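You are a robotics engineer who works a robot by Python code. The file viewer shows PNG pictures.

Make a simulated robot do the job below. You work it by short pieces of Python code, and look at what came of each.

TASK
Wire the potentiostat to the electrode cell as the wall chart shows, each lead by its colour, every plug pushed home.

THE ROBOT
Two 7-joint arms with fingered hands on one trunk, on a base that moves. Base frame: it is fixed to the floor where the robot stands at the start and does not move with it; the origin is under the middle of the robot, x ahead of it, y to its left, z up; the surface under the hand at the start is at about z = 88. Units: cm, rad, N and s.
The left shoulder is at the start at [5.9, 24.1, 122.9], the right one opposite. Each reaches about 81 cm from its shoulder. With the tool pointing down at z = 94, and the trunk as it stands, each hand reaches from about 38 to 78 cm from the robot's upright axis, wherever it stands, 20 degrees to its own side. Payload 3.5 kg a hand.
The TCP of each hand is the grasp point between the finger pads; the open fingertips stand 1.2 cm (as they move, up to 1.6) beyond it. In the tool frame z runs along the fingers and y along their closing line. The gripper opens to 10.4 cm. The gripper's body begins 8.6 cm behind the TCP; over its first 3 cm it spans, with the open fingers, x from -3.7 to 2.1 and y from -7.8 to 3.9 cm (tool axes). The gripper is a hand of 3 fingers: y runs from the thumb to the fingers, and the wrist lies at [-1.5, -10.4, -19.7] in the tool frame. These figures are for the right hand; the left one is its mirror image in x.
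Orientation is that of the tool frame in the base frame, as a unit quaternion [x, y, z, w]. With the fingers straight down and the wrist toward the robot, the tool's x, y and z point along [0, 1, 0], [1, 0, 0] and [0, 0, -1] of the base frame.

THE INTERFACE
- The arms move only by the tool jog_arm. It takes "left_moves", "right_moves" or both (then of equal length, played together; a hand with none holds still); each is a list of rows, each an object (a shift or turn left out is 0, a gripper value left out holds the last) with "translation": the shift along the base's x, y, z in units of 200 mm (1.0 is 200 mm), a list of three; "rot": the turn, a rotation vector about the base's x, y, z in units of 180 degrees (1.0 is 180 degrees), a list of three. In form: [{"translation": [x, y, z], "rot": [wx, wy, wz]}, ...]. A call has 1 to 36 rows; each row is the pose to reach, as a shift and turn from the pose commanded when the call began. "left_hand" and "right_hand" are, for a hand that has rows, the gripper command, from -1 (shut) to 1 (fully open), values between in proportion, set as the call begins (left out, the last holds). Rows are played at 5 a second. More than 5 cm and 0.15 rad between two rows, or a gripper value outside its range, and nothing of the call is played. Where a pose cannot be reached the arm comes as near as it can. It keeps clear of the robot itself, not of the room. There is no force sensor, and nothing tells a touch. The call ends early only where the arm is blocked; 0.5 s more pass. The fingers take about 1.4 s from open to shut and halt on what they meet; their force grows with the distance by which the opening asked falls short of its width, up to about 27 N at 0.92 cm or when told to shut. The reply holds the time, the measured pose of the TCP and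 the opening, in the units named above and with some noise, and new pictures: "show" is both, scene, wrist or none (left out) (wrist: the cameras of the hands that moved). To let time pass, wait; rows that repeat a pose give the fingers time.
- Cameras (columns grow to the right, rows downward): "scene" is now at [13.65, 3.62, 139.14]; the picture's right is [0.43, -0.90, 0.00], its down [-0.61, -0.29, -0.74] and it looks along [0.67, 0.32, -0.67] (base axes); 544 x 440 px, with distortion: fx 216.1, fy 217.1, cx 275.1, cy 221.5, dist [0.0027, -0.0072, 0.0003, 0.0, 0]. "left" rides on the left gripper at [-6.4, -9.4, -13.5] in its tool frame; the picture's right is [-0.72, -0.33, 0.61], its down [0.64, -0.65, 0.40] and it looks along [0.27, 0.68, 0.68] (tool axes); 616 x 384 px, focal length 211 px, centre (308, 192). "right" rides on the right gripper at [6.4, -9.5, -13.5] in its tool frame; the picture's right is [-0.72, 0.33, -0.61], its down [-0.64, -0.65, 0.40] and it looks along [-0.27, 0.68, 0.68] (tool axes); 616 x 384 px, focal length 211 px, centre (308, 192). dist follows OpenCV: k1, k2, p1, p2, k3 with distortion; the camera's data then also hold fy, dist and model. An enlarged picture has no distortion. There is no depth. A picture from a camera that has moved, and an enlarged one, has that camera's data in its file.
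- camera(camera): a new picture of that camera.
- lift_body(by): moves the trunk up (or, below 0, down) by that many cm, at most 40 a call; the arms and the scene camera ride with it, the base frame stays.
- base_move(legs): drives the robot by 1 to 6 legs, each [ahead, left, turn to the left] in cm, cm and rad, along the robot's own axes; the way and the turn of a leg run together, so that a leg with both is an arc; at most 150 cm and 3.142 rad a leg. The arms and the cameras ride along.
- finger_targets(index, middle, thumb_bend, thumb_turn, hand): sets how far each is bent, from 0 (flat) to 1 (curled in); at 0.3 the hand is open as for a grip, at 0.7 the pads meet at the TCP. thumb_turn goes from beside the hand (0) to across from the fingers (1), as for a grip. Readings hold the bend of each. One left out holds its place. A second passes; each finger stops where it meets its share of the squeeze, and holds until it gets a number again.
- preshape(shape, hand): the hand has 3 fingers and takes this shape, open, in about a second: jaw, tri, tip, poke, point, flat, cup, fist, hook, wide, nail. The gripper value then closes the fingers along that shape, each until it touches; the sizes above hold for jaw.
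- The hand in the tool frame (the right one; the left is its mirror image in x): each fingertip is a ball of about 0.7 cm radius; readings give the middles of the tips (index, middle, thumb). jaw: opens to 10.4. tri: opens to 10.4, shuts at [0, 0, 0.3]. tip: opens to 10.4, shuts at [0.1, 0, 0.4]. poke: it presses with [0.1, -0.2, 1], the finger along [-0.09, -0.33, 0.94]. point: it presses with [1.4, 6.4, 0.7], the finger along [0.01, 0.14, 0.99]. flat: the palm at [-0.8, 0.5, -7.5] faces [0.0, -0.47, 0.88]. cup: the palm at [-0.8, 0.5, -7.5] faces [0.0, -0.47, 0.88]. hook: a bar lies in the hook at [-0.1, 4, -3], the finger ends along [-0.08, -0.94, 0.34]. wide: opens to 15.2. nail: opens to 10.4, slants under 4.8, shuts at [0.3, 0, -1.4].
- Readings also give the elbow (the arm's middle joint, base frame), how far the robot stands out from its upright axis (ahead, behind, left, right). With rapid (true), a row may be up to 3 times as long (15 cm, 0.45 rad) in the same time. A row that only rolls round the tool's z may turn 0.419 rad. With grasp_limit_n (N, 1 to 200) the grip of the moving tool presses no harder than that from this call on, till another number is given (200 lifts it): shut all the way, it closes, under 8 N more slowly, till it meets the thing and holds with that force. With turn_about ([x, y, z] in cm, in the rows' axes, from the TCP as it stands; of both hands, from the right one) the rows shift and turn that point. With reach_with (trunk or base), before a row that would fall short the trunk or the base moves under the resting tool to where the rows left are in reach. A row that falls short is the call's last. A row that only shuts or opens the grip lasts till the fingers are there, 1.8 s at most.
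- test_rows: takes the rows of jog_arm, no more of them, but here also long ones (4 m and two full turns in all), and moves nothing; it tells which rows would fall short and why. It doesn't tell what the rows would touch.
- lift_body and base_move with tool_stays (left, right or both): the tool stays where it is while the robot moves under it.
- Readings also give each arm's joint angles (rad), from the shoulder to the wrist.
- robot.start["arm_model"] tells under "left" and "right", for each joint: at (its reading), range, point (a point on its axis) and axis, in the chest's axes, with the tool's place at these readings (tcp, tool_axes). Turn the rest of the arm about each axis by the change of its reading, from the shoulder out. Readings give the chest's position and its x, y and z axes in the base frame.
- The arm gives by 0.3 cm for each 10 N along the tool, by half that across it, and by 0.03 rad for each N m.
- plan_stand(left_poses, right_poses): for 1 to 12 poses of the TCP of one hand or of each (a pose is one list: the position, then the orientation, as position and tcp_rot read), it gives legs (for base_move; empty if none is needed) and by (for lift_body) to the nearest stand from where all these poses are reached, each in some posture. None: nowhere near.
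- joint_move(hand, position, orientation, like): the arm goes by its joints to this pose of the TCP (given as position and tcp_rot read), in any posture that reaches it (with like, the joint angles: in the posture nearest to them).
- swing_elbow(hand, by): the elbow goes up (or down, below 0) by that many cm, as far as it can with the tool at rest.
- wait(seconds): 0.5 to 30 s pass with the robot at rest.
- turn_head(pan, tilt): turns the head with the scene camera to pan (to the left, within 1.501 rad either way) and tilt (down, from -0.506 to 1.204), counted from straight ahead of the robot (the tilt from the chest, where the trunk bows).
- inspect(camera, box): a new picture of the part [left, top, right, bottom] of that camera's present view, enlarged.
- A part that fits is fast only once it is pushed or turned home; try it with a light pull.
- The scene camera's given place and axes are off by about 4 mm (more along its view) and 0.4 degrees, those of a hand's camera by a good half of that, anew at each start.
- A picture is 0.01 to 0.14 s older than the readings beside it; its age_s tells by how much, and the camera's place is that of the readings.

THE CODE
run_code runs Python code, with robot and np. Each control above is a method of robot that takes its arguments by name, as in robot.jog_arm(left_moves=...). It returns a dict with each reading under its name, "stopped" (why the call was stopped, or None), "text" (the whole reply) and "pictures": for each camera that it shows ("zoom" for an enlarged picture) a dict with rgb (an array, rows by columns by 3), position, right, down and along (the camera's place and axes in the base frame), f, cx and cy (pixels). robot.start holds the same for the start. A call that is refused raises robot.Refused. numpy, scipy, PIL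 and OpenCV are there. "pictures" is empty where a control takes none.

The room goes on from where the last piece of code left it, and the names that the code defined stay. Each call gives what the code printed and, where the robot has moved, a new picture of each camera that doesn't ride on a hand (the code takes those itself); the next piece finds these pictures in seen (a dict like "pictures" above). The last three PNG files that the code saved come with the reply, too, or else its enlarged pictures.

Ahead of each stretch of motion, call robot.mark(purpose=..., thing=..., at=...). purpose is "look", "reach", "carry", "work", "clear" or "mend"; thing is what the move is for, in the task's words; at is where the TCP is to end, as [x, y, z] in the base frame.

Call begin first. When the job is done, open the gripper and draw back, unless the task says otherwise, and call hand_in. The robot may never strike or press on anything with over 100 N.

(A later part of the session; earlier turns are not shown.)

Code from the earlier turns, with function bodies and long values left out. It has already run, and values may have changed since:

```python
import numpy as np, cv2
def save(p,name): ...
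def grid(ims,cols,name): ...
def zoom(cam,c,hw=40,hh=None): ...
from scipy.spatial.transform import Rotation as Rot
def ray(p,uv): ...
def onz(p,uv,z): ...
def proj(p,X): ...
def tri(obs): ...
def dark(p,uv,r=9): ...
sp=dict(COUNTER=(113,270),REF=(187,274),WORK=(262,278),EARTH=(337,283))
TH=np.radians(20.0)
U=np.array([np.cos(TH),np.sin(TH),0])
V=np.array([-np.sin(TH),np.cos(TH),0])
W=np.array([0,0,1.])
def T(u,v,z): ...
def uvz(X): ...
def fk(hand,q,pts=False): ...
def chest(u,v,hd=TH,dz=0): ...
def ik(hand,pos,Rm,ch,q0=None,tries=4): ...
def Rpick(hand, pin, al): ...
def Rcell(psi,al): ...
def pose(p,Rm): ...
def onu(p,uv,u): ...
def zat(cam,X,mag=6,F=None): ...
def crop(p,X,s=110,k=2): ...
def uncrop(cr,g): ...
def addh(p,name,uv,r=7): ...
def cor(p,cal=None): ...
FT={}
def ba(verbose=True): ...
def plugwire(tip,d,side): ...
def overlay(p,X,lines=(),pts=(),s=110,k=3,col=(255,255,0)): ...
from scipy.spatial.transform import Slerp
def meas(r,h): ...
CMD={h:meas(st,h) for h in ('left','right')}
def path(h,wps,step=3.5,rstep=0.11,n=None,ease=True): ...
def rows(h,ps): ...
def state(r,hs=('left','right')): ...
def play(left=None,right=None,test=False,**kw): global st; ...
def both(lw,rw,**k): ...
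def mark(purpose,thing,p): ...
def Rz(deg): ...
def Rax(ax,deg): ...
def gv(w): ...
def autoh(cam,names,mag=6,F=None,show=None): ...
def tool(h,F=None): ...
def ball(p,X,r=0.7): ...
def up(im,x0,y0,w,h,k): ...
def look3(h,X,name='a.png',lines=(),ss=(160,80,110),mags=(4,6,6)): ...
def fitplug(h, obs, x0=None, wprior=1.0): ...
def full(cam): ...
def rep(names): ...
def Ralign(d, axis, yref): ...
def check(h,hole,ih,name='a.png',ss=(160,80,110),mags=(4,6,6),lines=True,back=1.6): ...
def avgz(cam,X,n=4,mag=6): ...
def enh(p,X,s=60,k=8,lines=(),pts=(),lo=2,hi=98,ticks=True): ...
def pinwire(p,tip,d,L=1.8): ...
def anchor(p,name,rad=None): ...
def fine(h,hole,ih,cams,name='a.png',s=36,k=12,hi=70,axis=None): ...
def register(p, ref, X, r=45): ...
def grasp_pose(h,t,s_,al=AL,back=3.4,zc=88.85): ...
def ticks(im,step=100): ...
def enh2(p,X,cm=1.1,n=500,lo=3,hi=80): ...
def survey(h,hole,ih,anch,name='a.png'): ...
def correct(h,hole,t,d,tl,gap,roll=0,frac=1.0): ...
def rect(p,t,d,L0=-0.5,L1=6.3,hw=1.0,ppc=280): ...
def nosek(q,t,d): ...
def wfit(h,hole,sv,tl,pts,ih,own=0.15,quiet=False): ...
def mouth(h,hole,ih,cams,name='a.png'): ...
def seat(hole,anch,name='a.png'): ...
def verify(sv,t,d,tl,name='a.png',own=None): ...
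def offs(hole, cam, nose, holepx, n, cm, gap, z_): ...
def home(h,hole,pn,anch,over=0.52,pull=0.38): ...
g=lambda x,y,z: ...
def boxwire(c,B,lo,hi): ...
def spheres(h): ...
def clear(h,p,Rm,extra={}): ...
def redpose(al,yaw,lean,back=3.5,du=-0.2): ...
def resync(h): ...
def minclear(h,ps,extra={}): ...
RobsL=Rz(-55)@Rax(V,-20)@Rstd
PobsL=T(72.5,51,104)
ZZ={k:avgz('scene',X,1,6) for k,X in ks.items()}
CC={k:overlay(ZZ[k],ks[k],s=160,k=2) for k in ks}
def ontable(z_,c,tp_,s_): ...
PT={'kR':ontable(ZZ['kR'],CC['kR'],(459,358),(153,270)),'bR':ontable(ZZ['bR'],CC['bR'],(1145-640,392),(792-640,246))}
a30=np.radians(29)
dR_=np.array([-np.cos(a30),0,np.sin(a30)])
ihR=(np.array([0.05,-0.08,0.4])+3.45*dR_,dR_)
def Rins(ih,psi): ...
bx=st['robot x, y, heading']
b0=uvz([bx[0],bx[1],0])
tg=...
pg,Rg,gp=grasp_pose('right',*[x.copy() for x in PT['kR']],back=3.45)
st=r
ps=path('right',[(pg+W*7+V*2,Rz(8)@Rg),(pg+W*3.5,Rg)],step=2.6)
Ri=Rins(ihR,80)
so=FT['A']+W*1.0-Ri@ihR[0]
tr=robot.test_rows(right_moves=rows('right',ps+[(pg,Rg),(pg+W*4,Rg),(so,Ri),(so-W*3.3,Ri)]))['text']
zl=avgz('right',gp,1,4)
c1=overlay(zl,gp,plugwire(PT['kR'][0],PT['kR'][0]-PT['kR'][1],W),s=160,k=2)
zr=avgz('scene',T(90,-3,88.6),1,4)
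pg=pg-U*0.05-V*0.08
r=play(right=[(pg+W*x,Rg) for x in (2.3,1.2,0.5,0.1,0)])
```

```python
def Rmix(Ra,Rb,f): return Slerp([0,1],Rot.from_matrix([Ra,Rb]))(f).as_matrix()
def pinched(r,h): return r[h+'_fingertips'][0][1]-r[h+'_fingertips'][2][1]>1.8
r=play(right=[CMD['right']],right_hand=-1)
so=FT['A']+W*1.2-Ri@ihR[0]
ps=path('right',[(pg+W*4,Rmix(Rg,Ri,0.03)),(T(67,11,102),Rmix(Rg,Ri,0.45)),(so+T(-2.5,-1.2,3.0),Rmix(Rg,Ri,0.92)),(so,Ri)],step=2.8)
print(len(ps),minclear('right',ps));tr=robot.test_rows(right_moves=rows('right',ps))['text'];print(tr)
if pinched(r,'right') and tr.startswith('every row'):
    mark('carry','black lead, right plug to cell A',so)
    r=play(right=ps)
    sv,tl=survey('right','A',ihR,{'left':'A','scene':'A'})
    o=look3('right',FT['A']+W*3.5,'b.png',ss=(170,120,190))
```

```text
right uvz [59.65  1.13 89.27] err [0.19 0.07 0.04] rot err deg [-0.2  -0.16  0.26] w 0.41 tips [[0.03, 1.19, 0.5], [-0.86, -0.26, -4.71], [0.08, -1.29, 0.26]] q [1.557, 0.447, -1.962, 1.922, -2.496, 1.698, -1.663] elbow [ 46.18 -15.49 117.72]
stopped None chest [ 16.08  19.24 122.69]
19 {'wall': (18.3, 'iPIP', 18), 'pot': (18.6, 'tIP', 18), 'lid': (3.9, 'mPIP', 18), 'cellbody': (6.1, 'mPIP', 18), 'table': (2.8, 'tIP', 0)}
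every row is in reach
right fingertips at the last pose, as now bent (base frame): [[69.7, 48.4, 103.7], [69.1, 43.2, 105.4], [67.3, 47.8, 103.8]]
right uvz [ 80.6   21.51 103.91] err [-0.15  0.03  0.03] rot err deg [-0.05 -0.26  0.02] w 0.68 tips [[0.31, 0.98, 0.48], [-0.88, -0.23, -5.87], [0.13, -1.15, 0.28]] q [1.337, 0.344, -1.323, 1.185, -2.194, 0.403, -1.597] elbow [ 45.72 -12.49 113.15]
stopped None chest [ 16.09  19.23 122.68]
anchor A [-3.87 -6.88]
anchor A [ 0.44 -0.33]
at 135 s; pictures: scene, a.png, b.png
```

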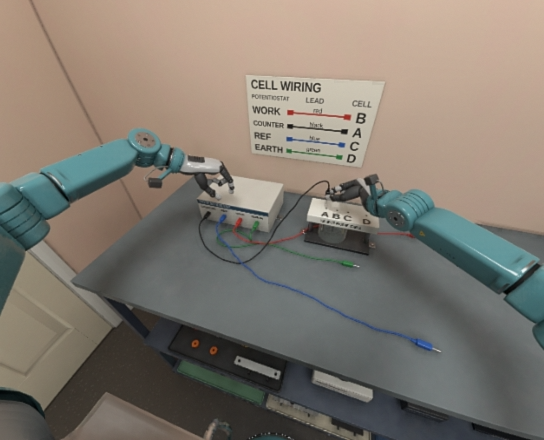

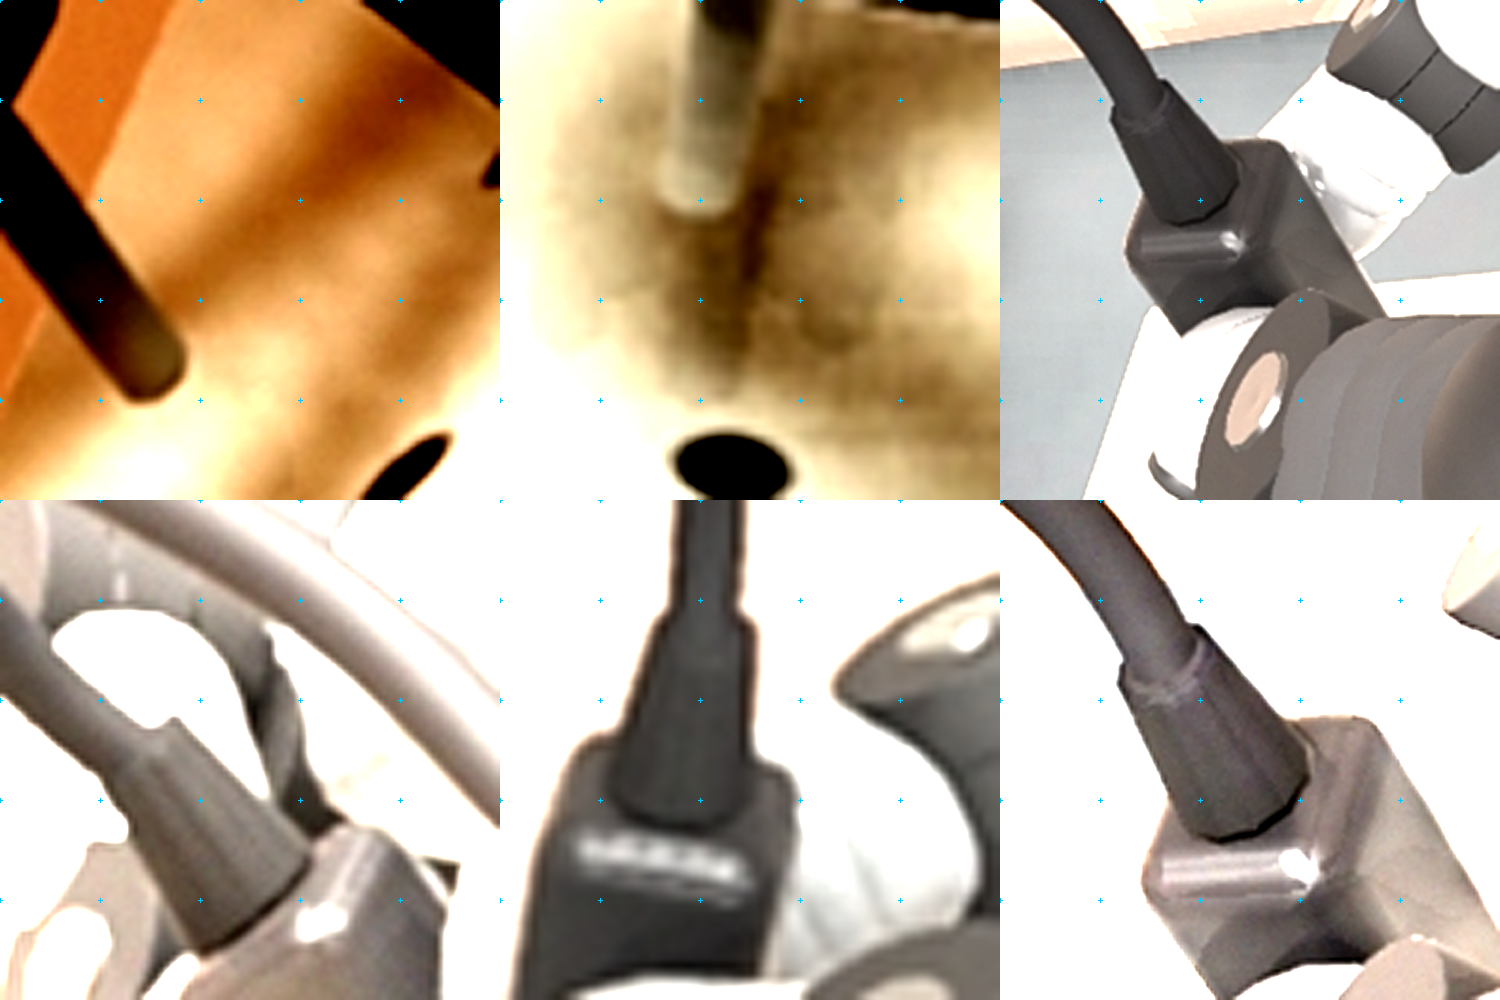

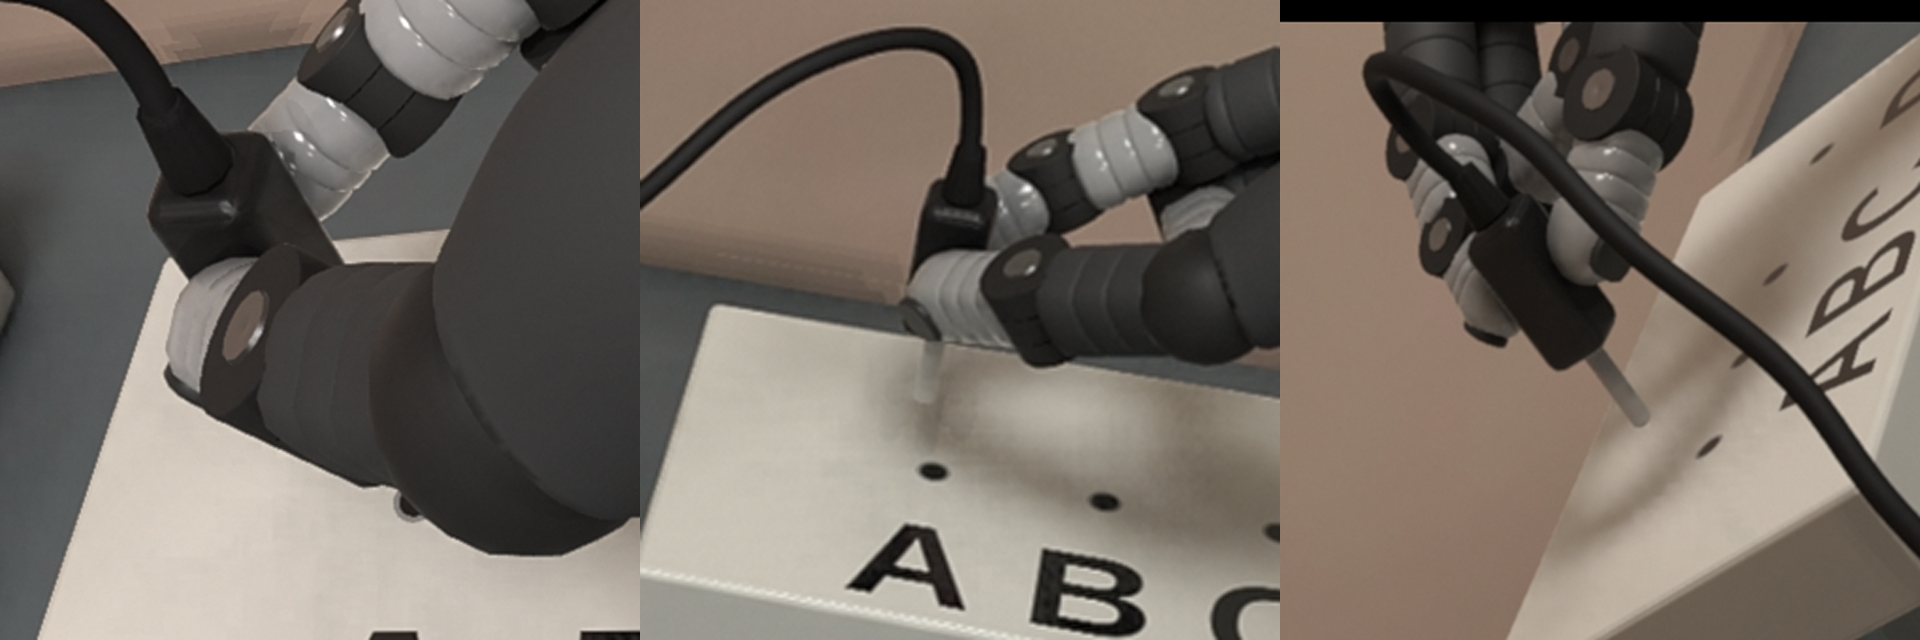

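```python
pts=[('left',1,'n',(171,394)),('left',1,'a',(52,228)),('left',2,'s',(137,748)),('left',2,'b',(252,903)),('scene',1,'n',(697,216)),('scene',1,'a',(730,30)),('scene',2,'s',(712,618)),('scene',2,'b',(683,783)),('right',2,'s',(1160,662)),('right',2,'b',(1240,785))]
t,d,ih=wfit('right','A',sv,tl,pts,ihR,own=0.3)
p1,R1=correct('right','A',t,d,tl,0.35,frac=0.9);print(uvz(p1-CMD['right'][0]),uvz(np.degrees(Rot.from_matrix(R1@CMD['right'][1].T).as_rotvec())))
ps=path('right',[(p1,R1)],step=0.35,rstep=0.04)
tr=robot.test_rows(right_moves=rows('right',ps+[(p1-W*2.7,R1)]))['text'];print(tr,minclear('right',[(p1-W*2.15,R1)]))
if np.linalg.norm(p1-CMD['right'][0])<1.5 and tr.startswith('every'):
    r=play(right=ps)
    sv,tl=survey('right','A',ih,{'left':'A','scene':'A'})
```

```text
tip-hole [0.45 0.42 1.28] sd [0.03 0.02 0.02] dir [0.058, 0.003, -0.998] own shift [-0.07  0.07 -0.01] res [[-0.01, -0.02], [0.01], [-0.04, -0.01], [-0.02, 0.01], [-0.01, 0.01], [-0.01], [-0.0, 0.05], [-0.01, 0.02], [0.0, -0.0], [-0.01, -0.0]]
in hand (array([-2.76,  0.49,  2.47]), array([-0.87,  0.05,  0.5 ]))
[-0.26 -0.41 -0.9 ] [-0.16  2.98 -0.  ]
every row is in reach
right fingertips at the last pose, as now bent (base frame): [[69.4, 48.0, 100.3], [69.3, 41.8, 102.5], [67.2, 47.4, 100.3]] {'wall': (18.4, 'iPIP', 0), 'pot': (18.0, 'tIP', 0), 'lid': (0.8, 'mPIP', 0), 'cellbody': (3.0, 'mPIP', 0), 'table': (11.9, 'mPIP', 0)}
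right uvz [ 80.49  21.03 102.96] err [-0.01 -0.04 -0.02] rot err deg [-0.06 -0.4  -0.08] w 0.69 tips [[0.17, 1.02, 0.38], [-0.88, -0.23, -5.87], [0.24, -1.15, 0.34]] q [1.351, 0.346, -1.347, 1.166, -2.103, 0.419, -1.641] elbow [ 46.1  -12.52 113.63]
stopped None chest [ 16.09  19.23 122.68]
anchor A [ 4.16 -5.59]
anchor A [ 0.08 -0.09]
at 136 s; pictures: scene, a.png
```

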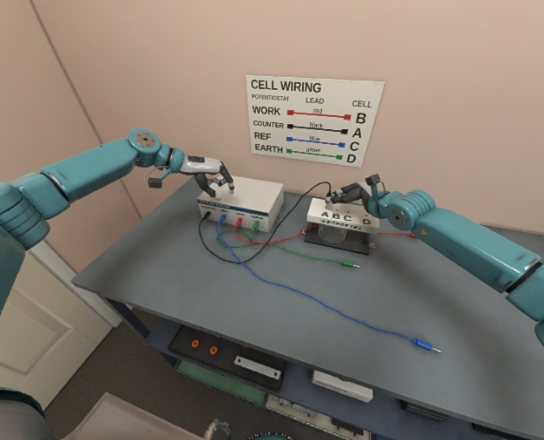

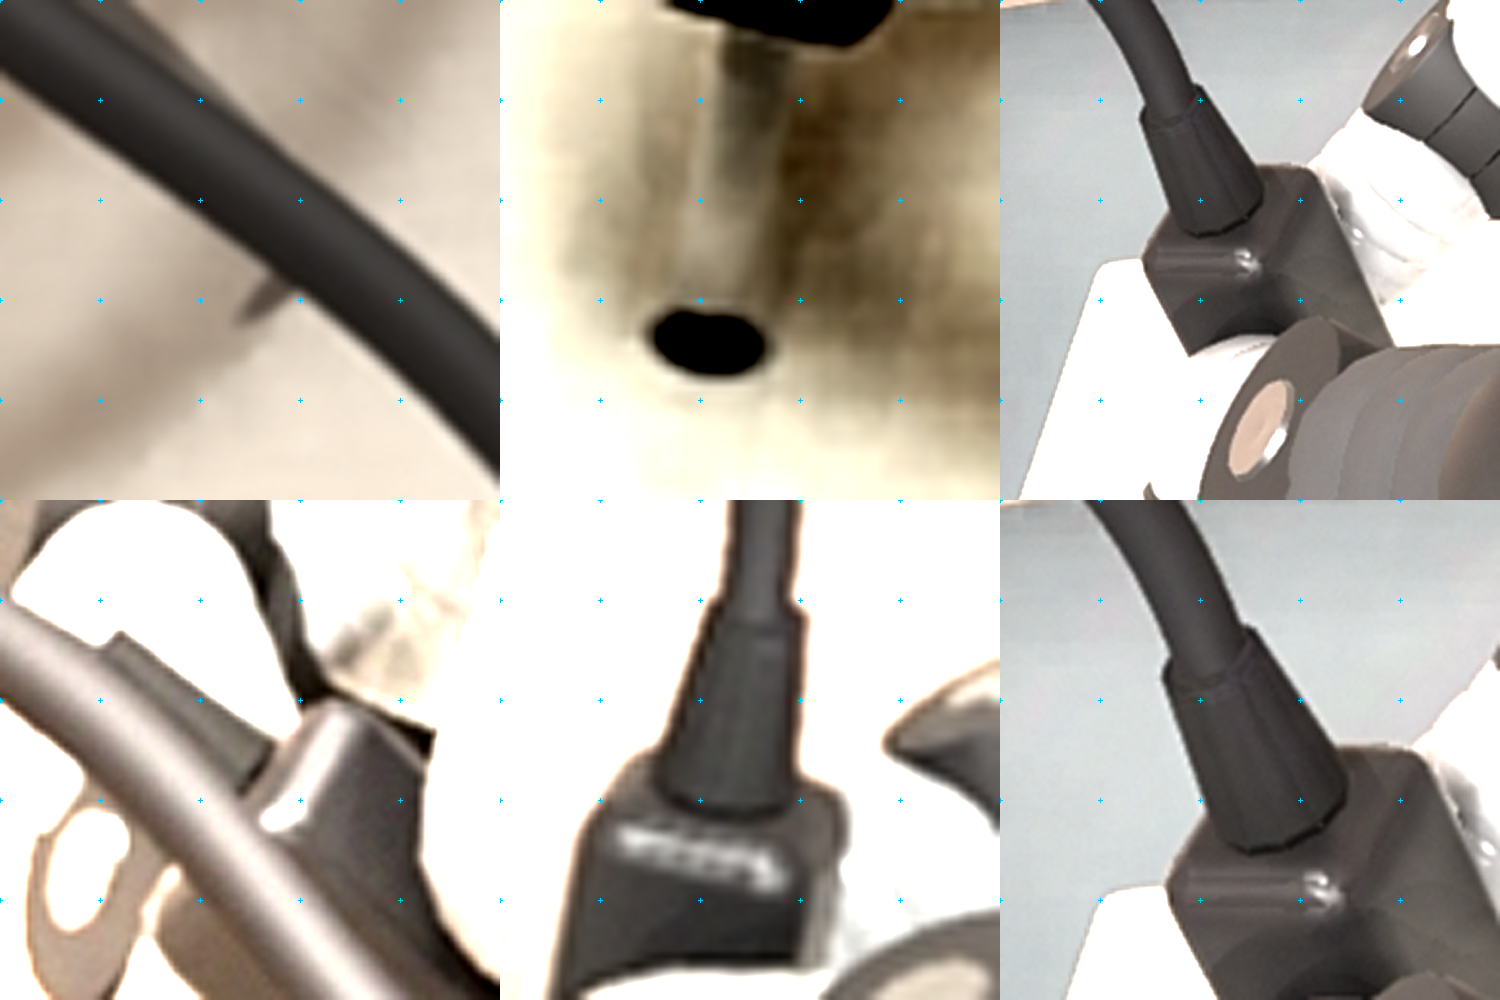

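```python
pl2=CMD['left'][0]+T(-6,-1.5,0.5)
mark('look','black pin over cell socket A',pl2)
r=play(left=path('left',[(pl2,Rz(4)@CMD['left'][1])],step=2))
sv,tl=survey('right','A',ih,{'left':'A','scene':'A'})
o=look3('right',FT['A']+W*3.0,'b.png',ss=(170,120,190))
```

```text
left uvz [ 66.48  49.49 104.42] err [-0.02 -0.01 -0.08] rot err deg [ 0.03 -0.22 -0.22] w 2.46 tips [[-0.02, 1.88, 0.37], [0.95, -0.35, -4.7], [-0.03, -2.02, 0.27]] q [1.463, 1.25, -1.398, 1.63, 2.169, -0.726, -0.833] elbow [ 30.34  71.24 120.39]
stopped None chest [ 16.11  19.23 122.64]
anchor A [-6.53 -4.27]
anchor A [0.05 0.14]
at 138 s; pictures: scene, a.png, b.png
```

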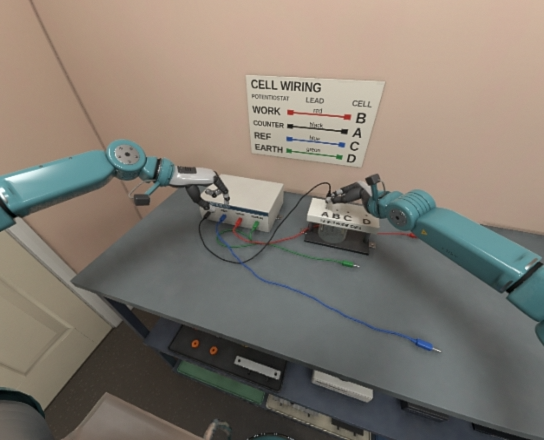

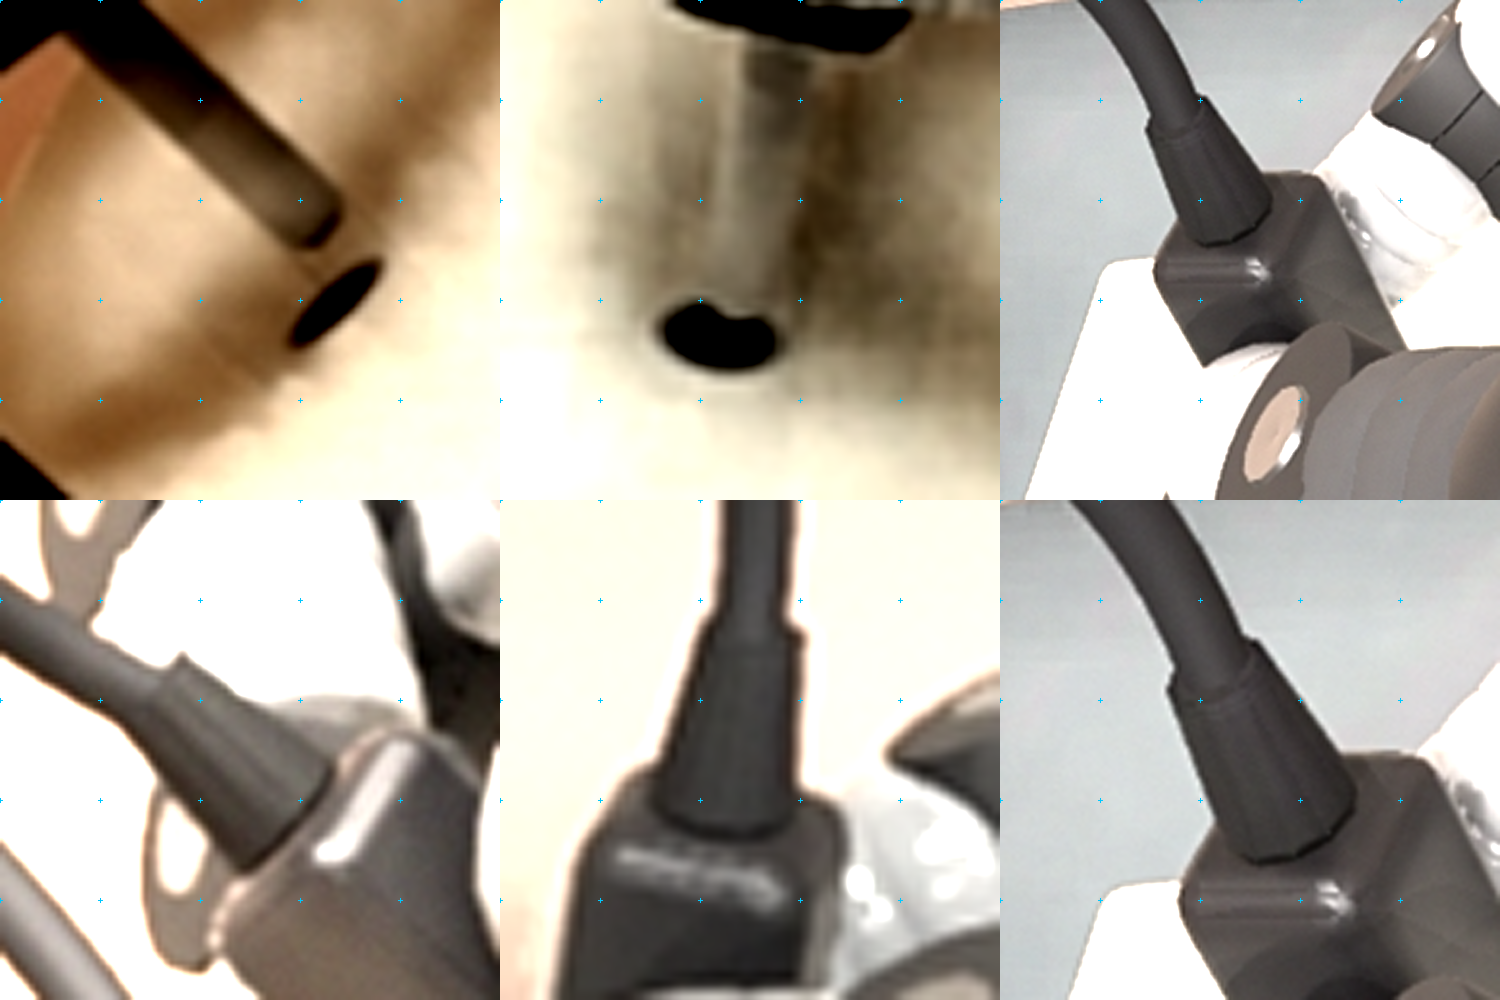

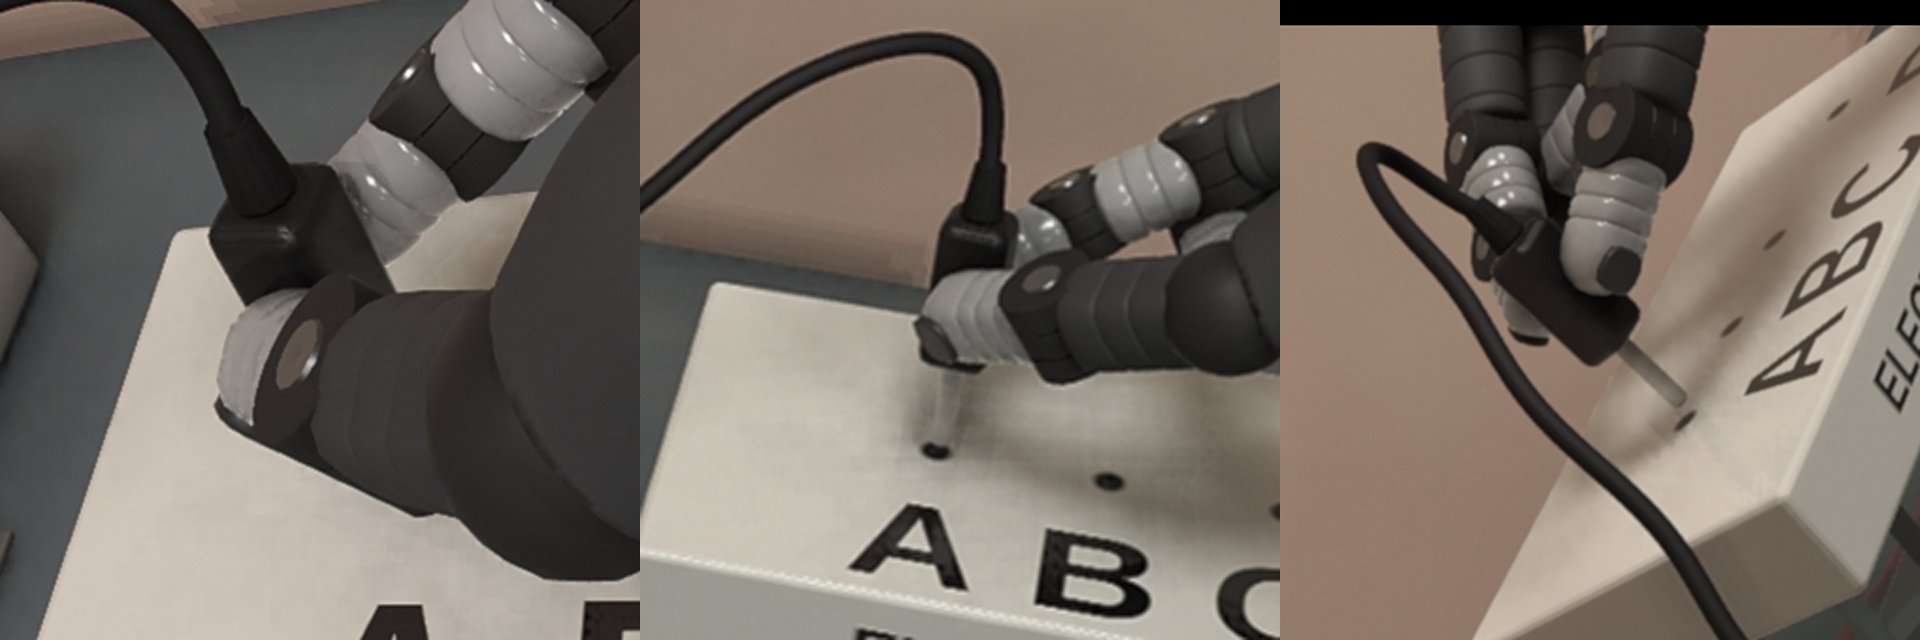

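```python
pts=[('left',1,'n',(329,236)),('left',1,'a',(200,118)),('left',2,'s',(150,688)),('left',2,'b',(283,818)),('scene',1,'n',(738,316)),('scene',1,'a',(777,80)),('scene',2,'s',(756,632)),('scene',2,'b',(725,797)),('right',2,'s',(1213,670)),('right',2,'b',(1287,808))]
t,d,ih=wfit('right','A',sv,tl,pts,ih,own=0.3)
e=uvz(t-FT['A'])
if max(abs(e[0]),abs(e[1]))<0.35:
    p0,R0=CMD['right'];p1=p0-U*e[0]*0.9-V*e[1]*0.9-W*(e[2]-0.12)
    mark('work','black plug into cell A',p1-W*1.9)
    r=play(right=[((p0+p1*2)/3+W*0.05,R0),(p1,R0)])
    mouth('right','A',ih,['left','scene'])
```

```text
tip-hole [-0.17 -0.06  0.34] sd [0.03 0.02 0.02] dir [-0.098, -0.011, -0.995] own shift [-0.05 -0.08 -0.12] res [[-0.02, -0.0], [0.0], [-0.04, -0.01], [0.01, 0.01], [-0.01, 0.02], [-0.01], [-0.0, 0.02], [-0.0, 0.05], [-0.0, -0.0], [0.0, 0.01]]
in hand (array([-2.65,  0.03,  2.37]), array([-0.88, -0.05,  0.47]))
right uvz [ 80.66  21.04 102.8 ] err [ 0.01 -0.09  0.04] rot err deg [ 0.05 -0.36  0.03] w 0.61 tips [[0.13, 0.96, 0.42], [-0.88, -0.23, -5.87], [0.11, -1.34, 0.3]] q [1.351, 0.342, -1.351, 1.155, -2.091, 0.414, -1.651] elbow [ 45.87 -12.15 113.61]
stopped None chest [ 16.1   19.23 122.64]
at 139 s; pictures: scene, a.png
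```

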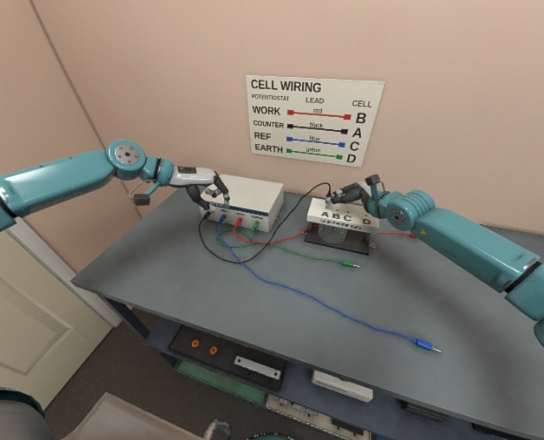

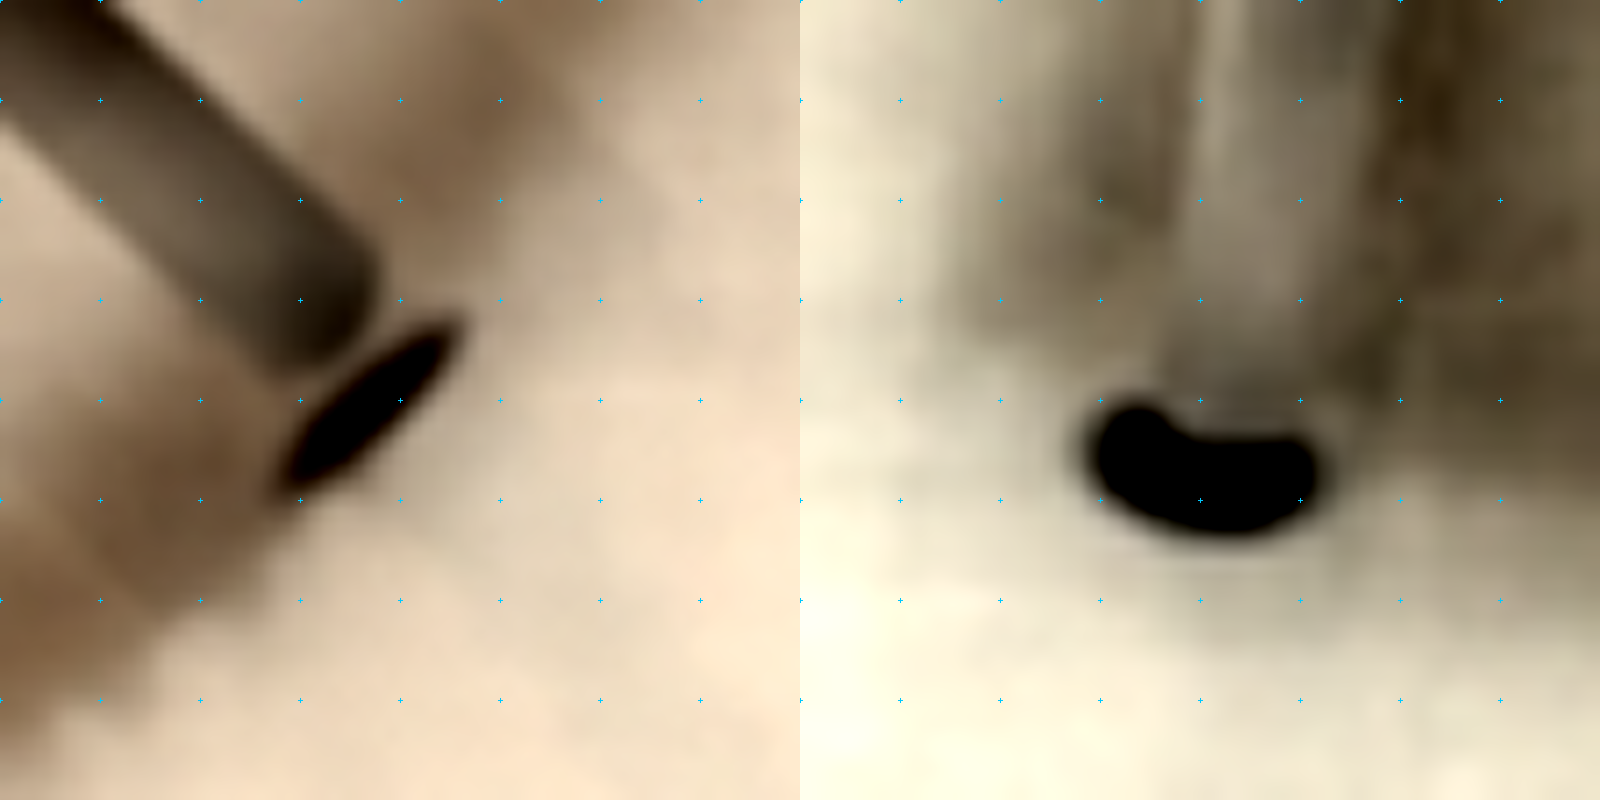

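```python
def mouthfit(hole,picks,cm=1.0,n=800):
    ax=U if hole in sp else -W;A=[];b=[];X=FT[hole]
    for cam,(nose,hp) in picks.items():
        q=cor(zat(cam,X-ax*0.5,6));s=max(12,int(cm*q['f']/((X-q['position'])@q['along'])));k=n/(2*s)
        J=np.array([(proj(q,X+a*.1)-proj(q,X))*10*k for a in (U,V,W)]).T
        A.append(J);b.append(np.array(nose,float)-hp+J@uvz(ax)*nosek(q,X,ax))
    A=np.vstack(A);b=np.concatenate(b);e=np.linalg.lstsq(A,b,rcond=None)[0];print('tip-hole',e,'res px',A@e-b);return e
e=mouthfit('A',{'left':((347,342),(367,407)),'scene':((1232,438),(1205,465))})
if max(abs(e[0]),abs(e[1]))<0.2:
    p0,R0=CMD['right'];p1=p0-U*e[0]*0.8-V*e[1]*0.8
    r=play(right=[(p1-W*x,R0) for x in (0.05,0.2,e[2]+0.12,e[2]+0.28)])
    pn=p1-W*(e[2]+1.8)
    mouth('right','A',ih,['left','scene'])
```

```text
tip-hole [-0.03 -0.05  0.21] res px [-5.19 -1.39 -0.2   5.33]
right uvz [ 80.77  21.09 102.45] err [ 0.1  -0.09  0.18] rot err deg [-0.06 -0.4  -0.08] w 0.61 tips [[0.13, 0.96, 0.42], [-0.88, -0.23, -5.87], [0.11, -1.34, 0.3]] q [1.346, 0.337, -1.354, 1.143, -2.087, 0.403, -1.66] elbow [ 45.89 -12.14 113.62]
stopped None chest [ 16.1   19.22 122.64]
at 140 s; pictures: scene, a.png
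```

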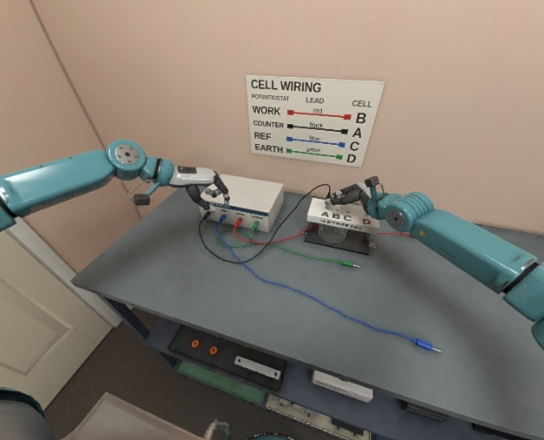

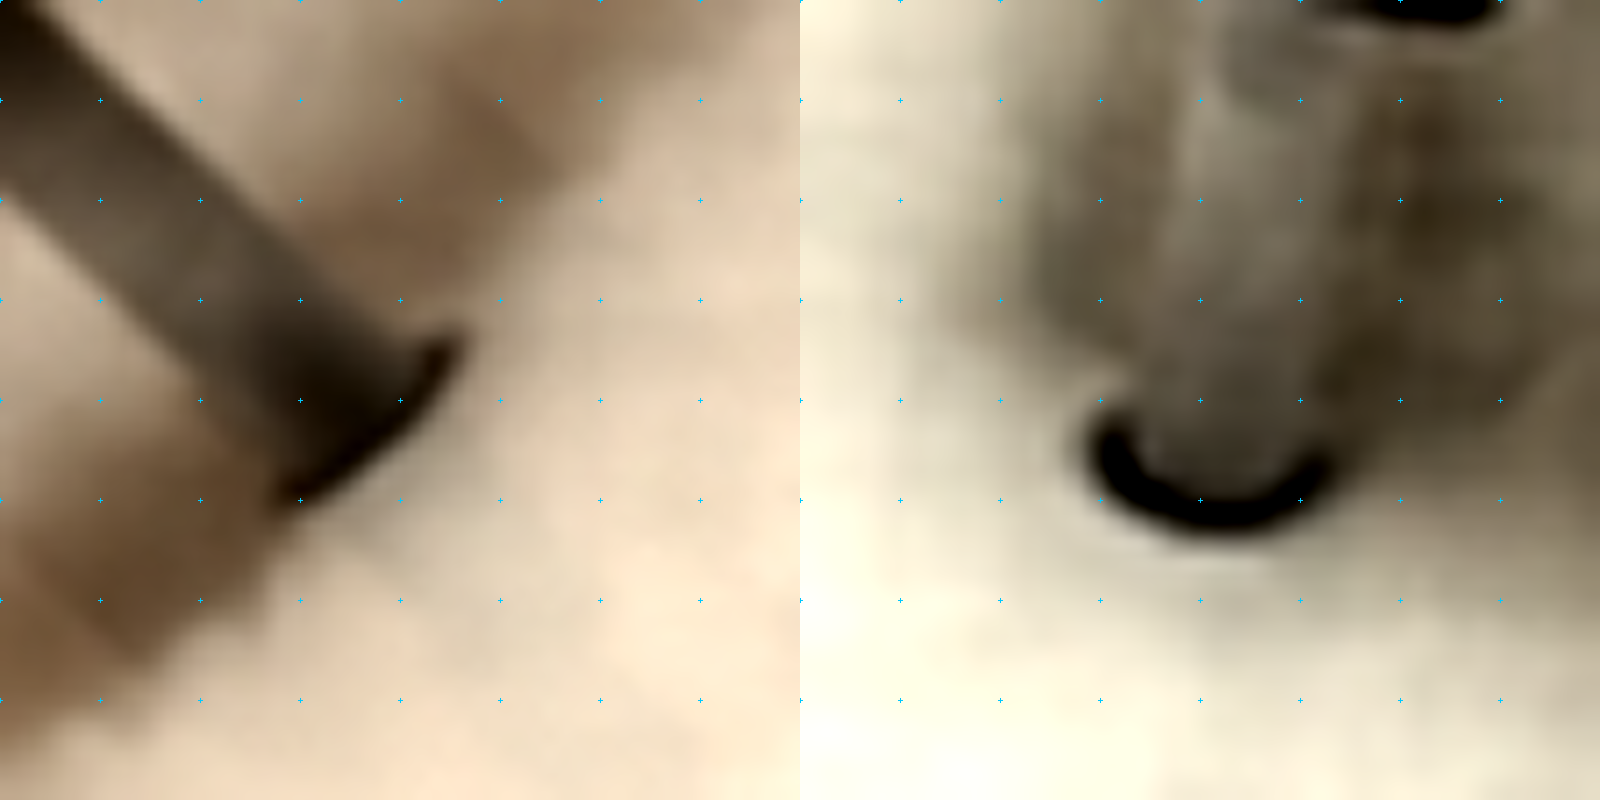

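```python
pn=pn-U*0.28-W*0.08
home('right','A',pn,{'scene':'B','left':'B'},over=0.55)
```

```text
right uvz [ 80.48  21.01 101.13] err [ 0.09 -0.16  1.01] rot err deg [ 0.54 -0.51  0.19] w 0.55 tips [[0.06, 0.84, 0.39], [-0.88, -0.23, -5.87], [0.18, -1.17, 0.18]] q [1.321, 0.332, -1.358, 1.127, -2.091, 0.365, -1.67] elbow [ 45.9  -12.22 112.66]
stopped None chest [ 15.9   19.27 122.63]
anchor B [ 1.71 -3.81]
anchor B [-1.5  -4.77]
right uvz [ 80.55  21.08 101.26] err [ 0.15 -0.09  0.21] rot err deg [ 0.11 -0.29  0.07] w 0.55 tips [[0.06, 0.84, 0.39], [-0.88, -0.23, -5.87], [0.18, -1.17, 0.17]] q [1.326, 0.335, -1.356, 1.138, -2.094, 0.386, -1.662] elbow [ 45.69 -12.31 112.77]
stopped None chest [ 16.16  19.31 122.68]
anchor B [  0.56 -12.29]
anchor B [-5.79 -4.93]
at 143 s; pictures: scene, a.png, b.png
```

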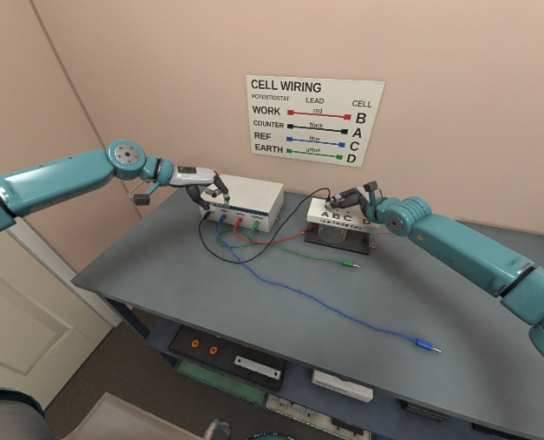

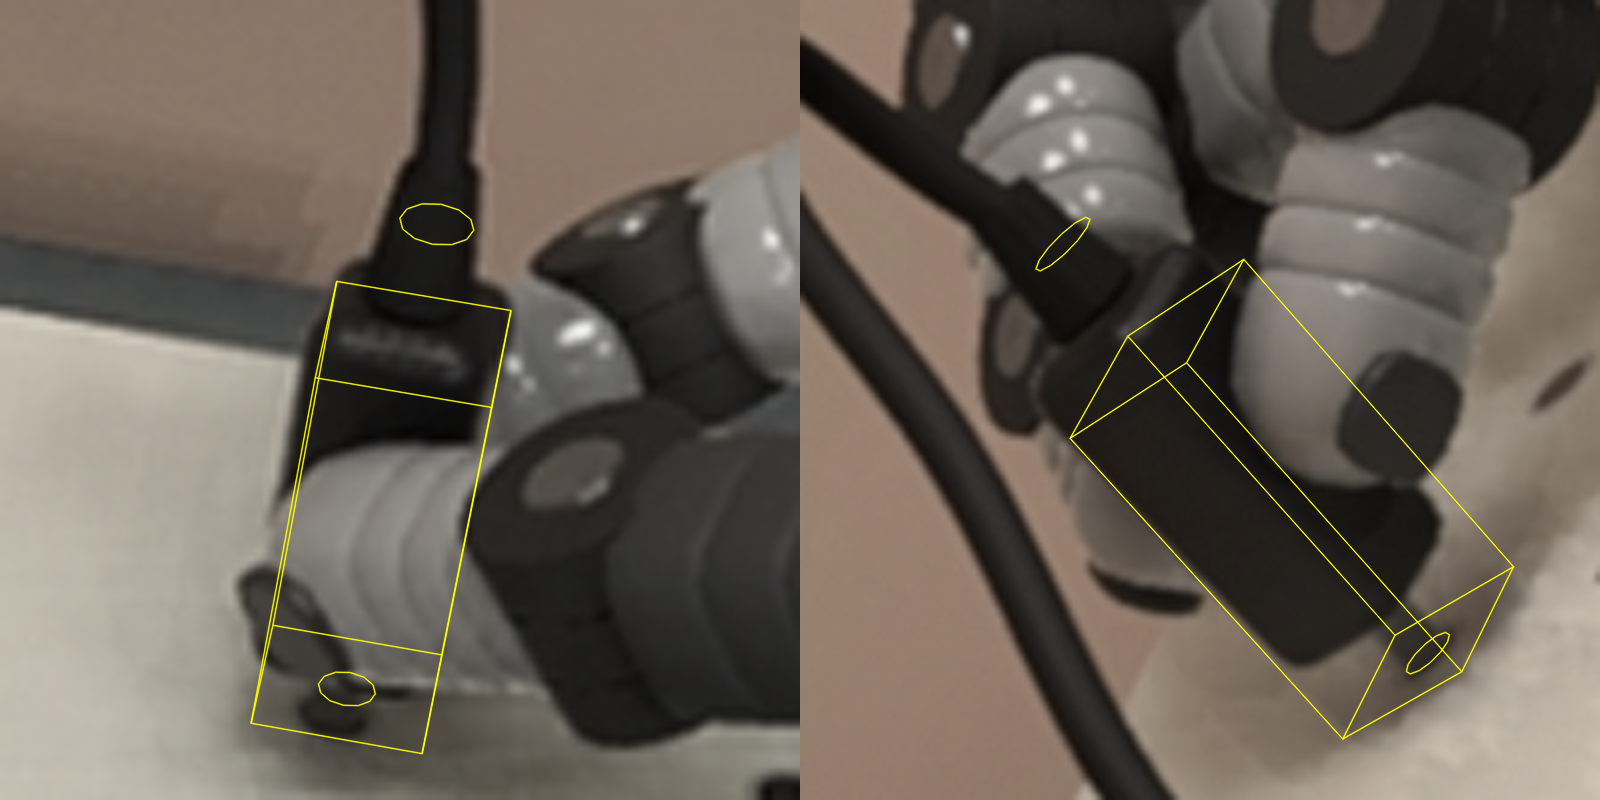

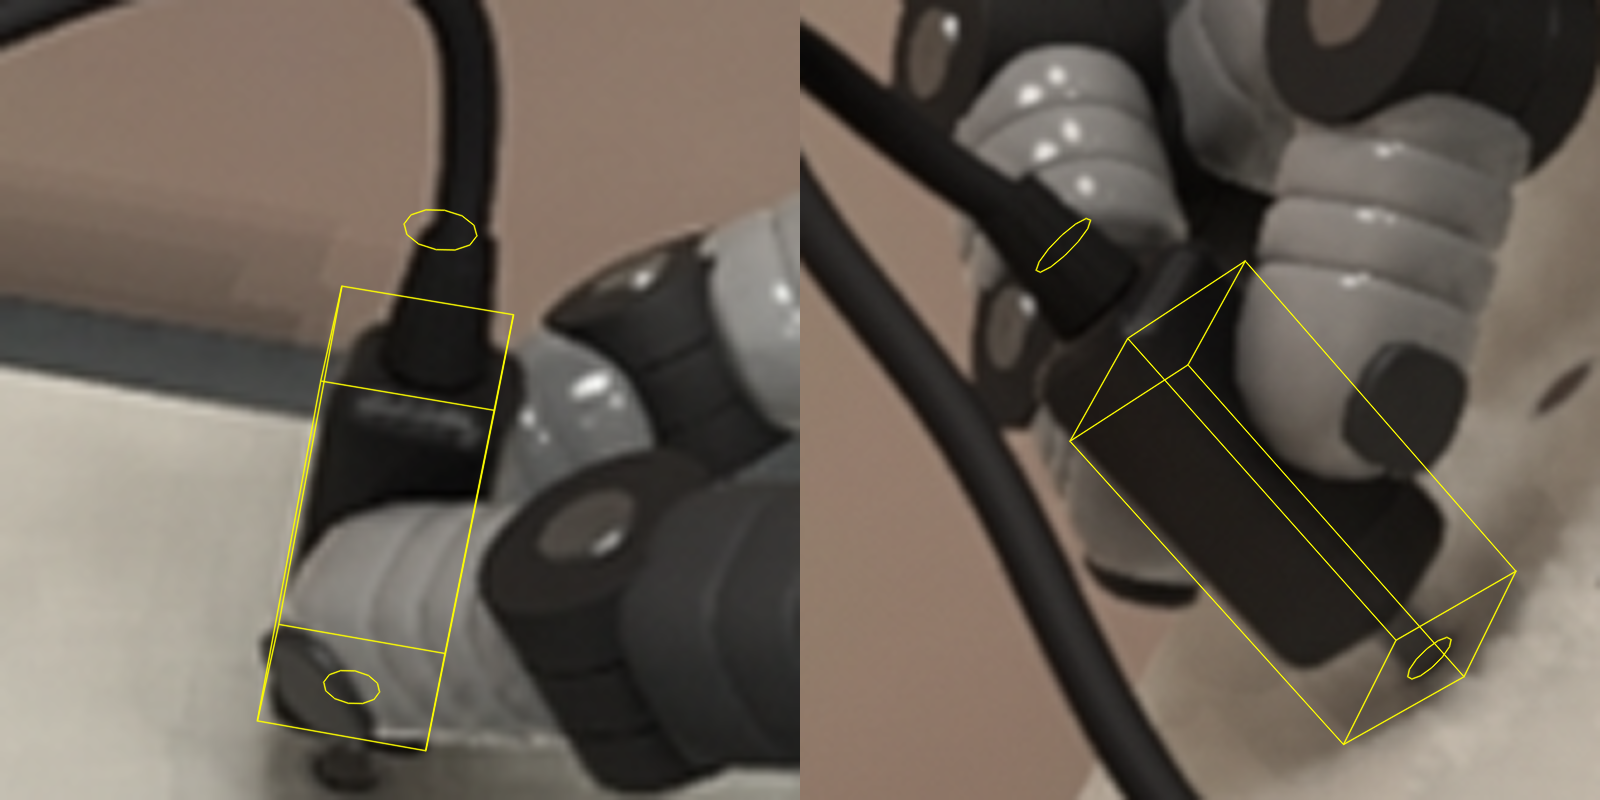

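```python
tl=tool('right');print(st['right_bend'],st['right_fingertips'],uvz(tl[0]),uvz(tl[1][:,2]),uvz(tl[1][:,0]))
X=tl[0]-tl[1][:,2]*4-W*1.5
ims=[]
for cam,m,s in (('scene',6,170),('left',4,170),('right',2.2,190)):
    z_=avgz(cam,X,2,m);ims.append(np.clip(overlay(z_,X,s=s,k=320/s)[0].astype(float)*1.5,0,255).astype(np.uint8))
grid(ims,3,'a.png')
for k,(c,r_) in spheres('right').items(): print(k,uvz(tl[0]+tl[1]@c),r_)
```

```text
[0.67, 1.0, 0.66, 1.0] [[0.06, 0.84, 0.39], [-0.88, -0.23, -5.87], [0.18, -1.17, 0.17]] [ 80.51  21.16 101.31] [ 0.13  0.86 -0.49] [0.13 0.48 0.87]
iPIP [ 83.31  18.37 103.25] 0.95
iMCP [ 82.59  14.42 105.89] 1.1
mMCP [ 82.25  13.12 103.55] 1.1
mPIP [ 82.13  17.65 101.29] 0.95
tIP [ 77.39  20.57 102.09] 0.95
tMCP [ 75.87  18.45 103.49] 1.2
tB [ 75.48  15.87 104.97] 1.7
cam1 [ 69.54  13.95 114.61] 1.35
cam2 [ 68.89  13.65 115.15] 1.35
camc [ 67.72  13.12 116.11] 0.3
wrist [ 67.57   5.31 110.23] 5.0
body0 [ 82.22  12.59 107.07] 1.0
body1 [ 81.74  10.77 103.78] 1.0
body2 [ 72.68  14.27 107.53] 1.0
body3 [ 72.2   12.45 104.23] 1.0
ring0 [ 71.5    6.56 104.94] 1.0
ring1 [ 72.88   5.41 106.14] 1.0
ring2 [ 73.9    5.34 108.05] 1.0
ring3 [ 74.17   6.38 109.93] 1.0
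ring4 [ 73.59   8.13 111.06] 1.0
ring5 [ 72.38   9.93 111.01] 1.0
ring6 [ 71.    11.08 109.81] 1.0
ring7 [ 69.98  11.15 107.9 ] 1.0
ring8 [ 69.71  10.11 106.02] 1.0
ring9 [ 70.29   8.36 104.89] 1.0
at 143 s; pictures: a.png
```

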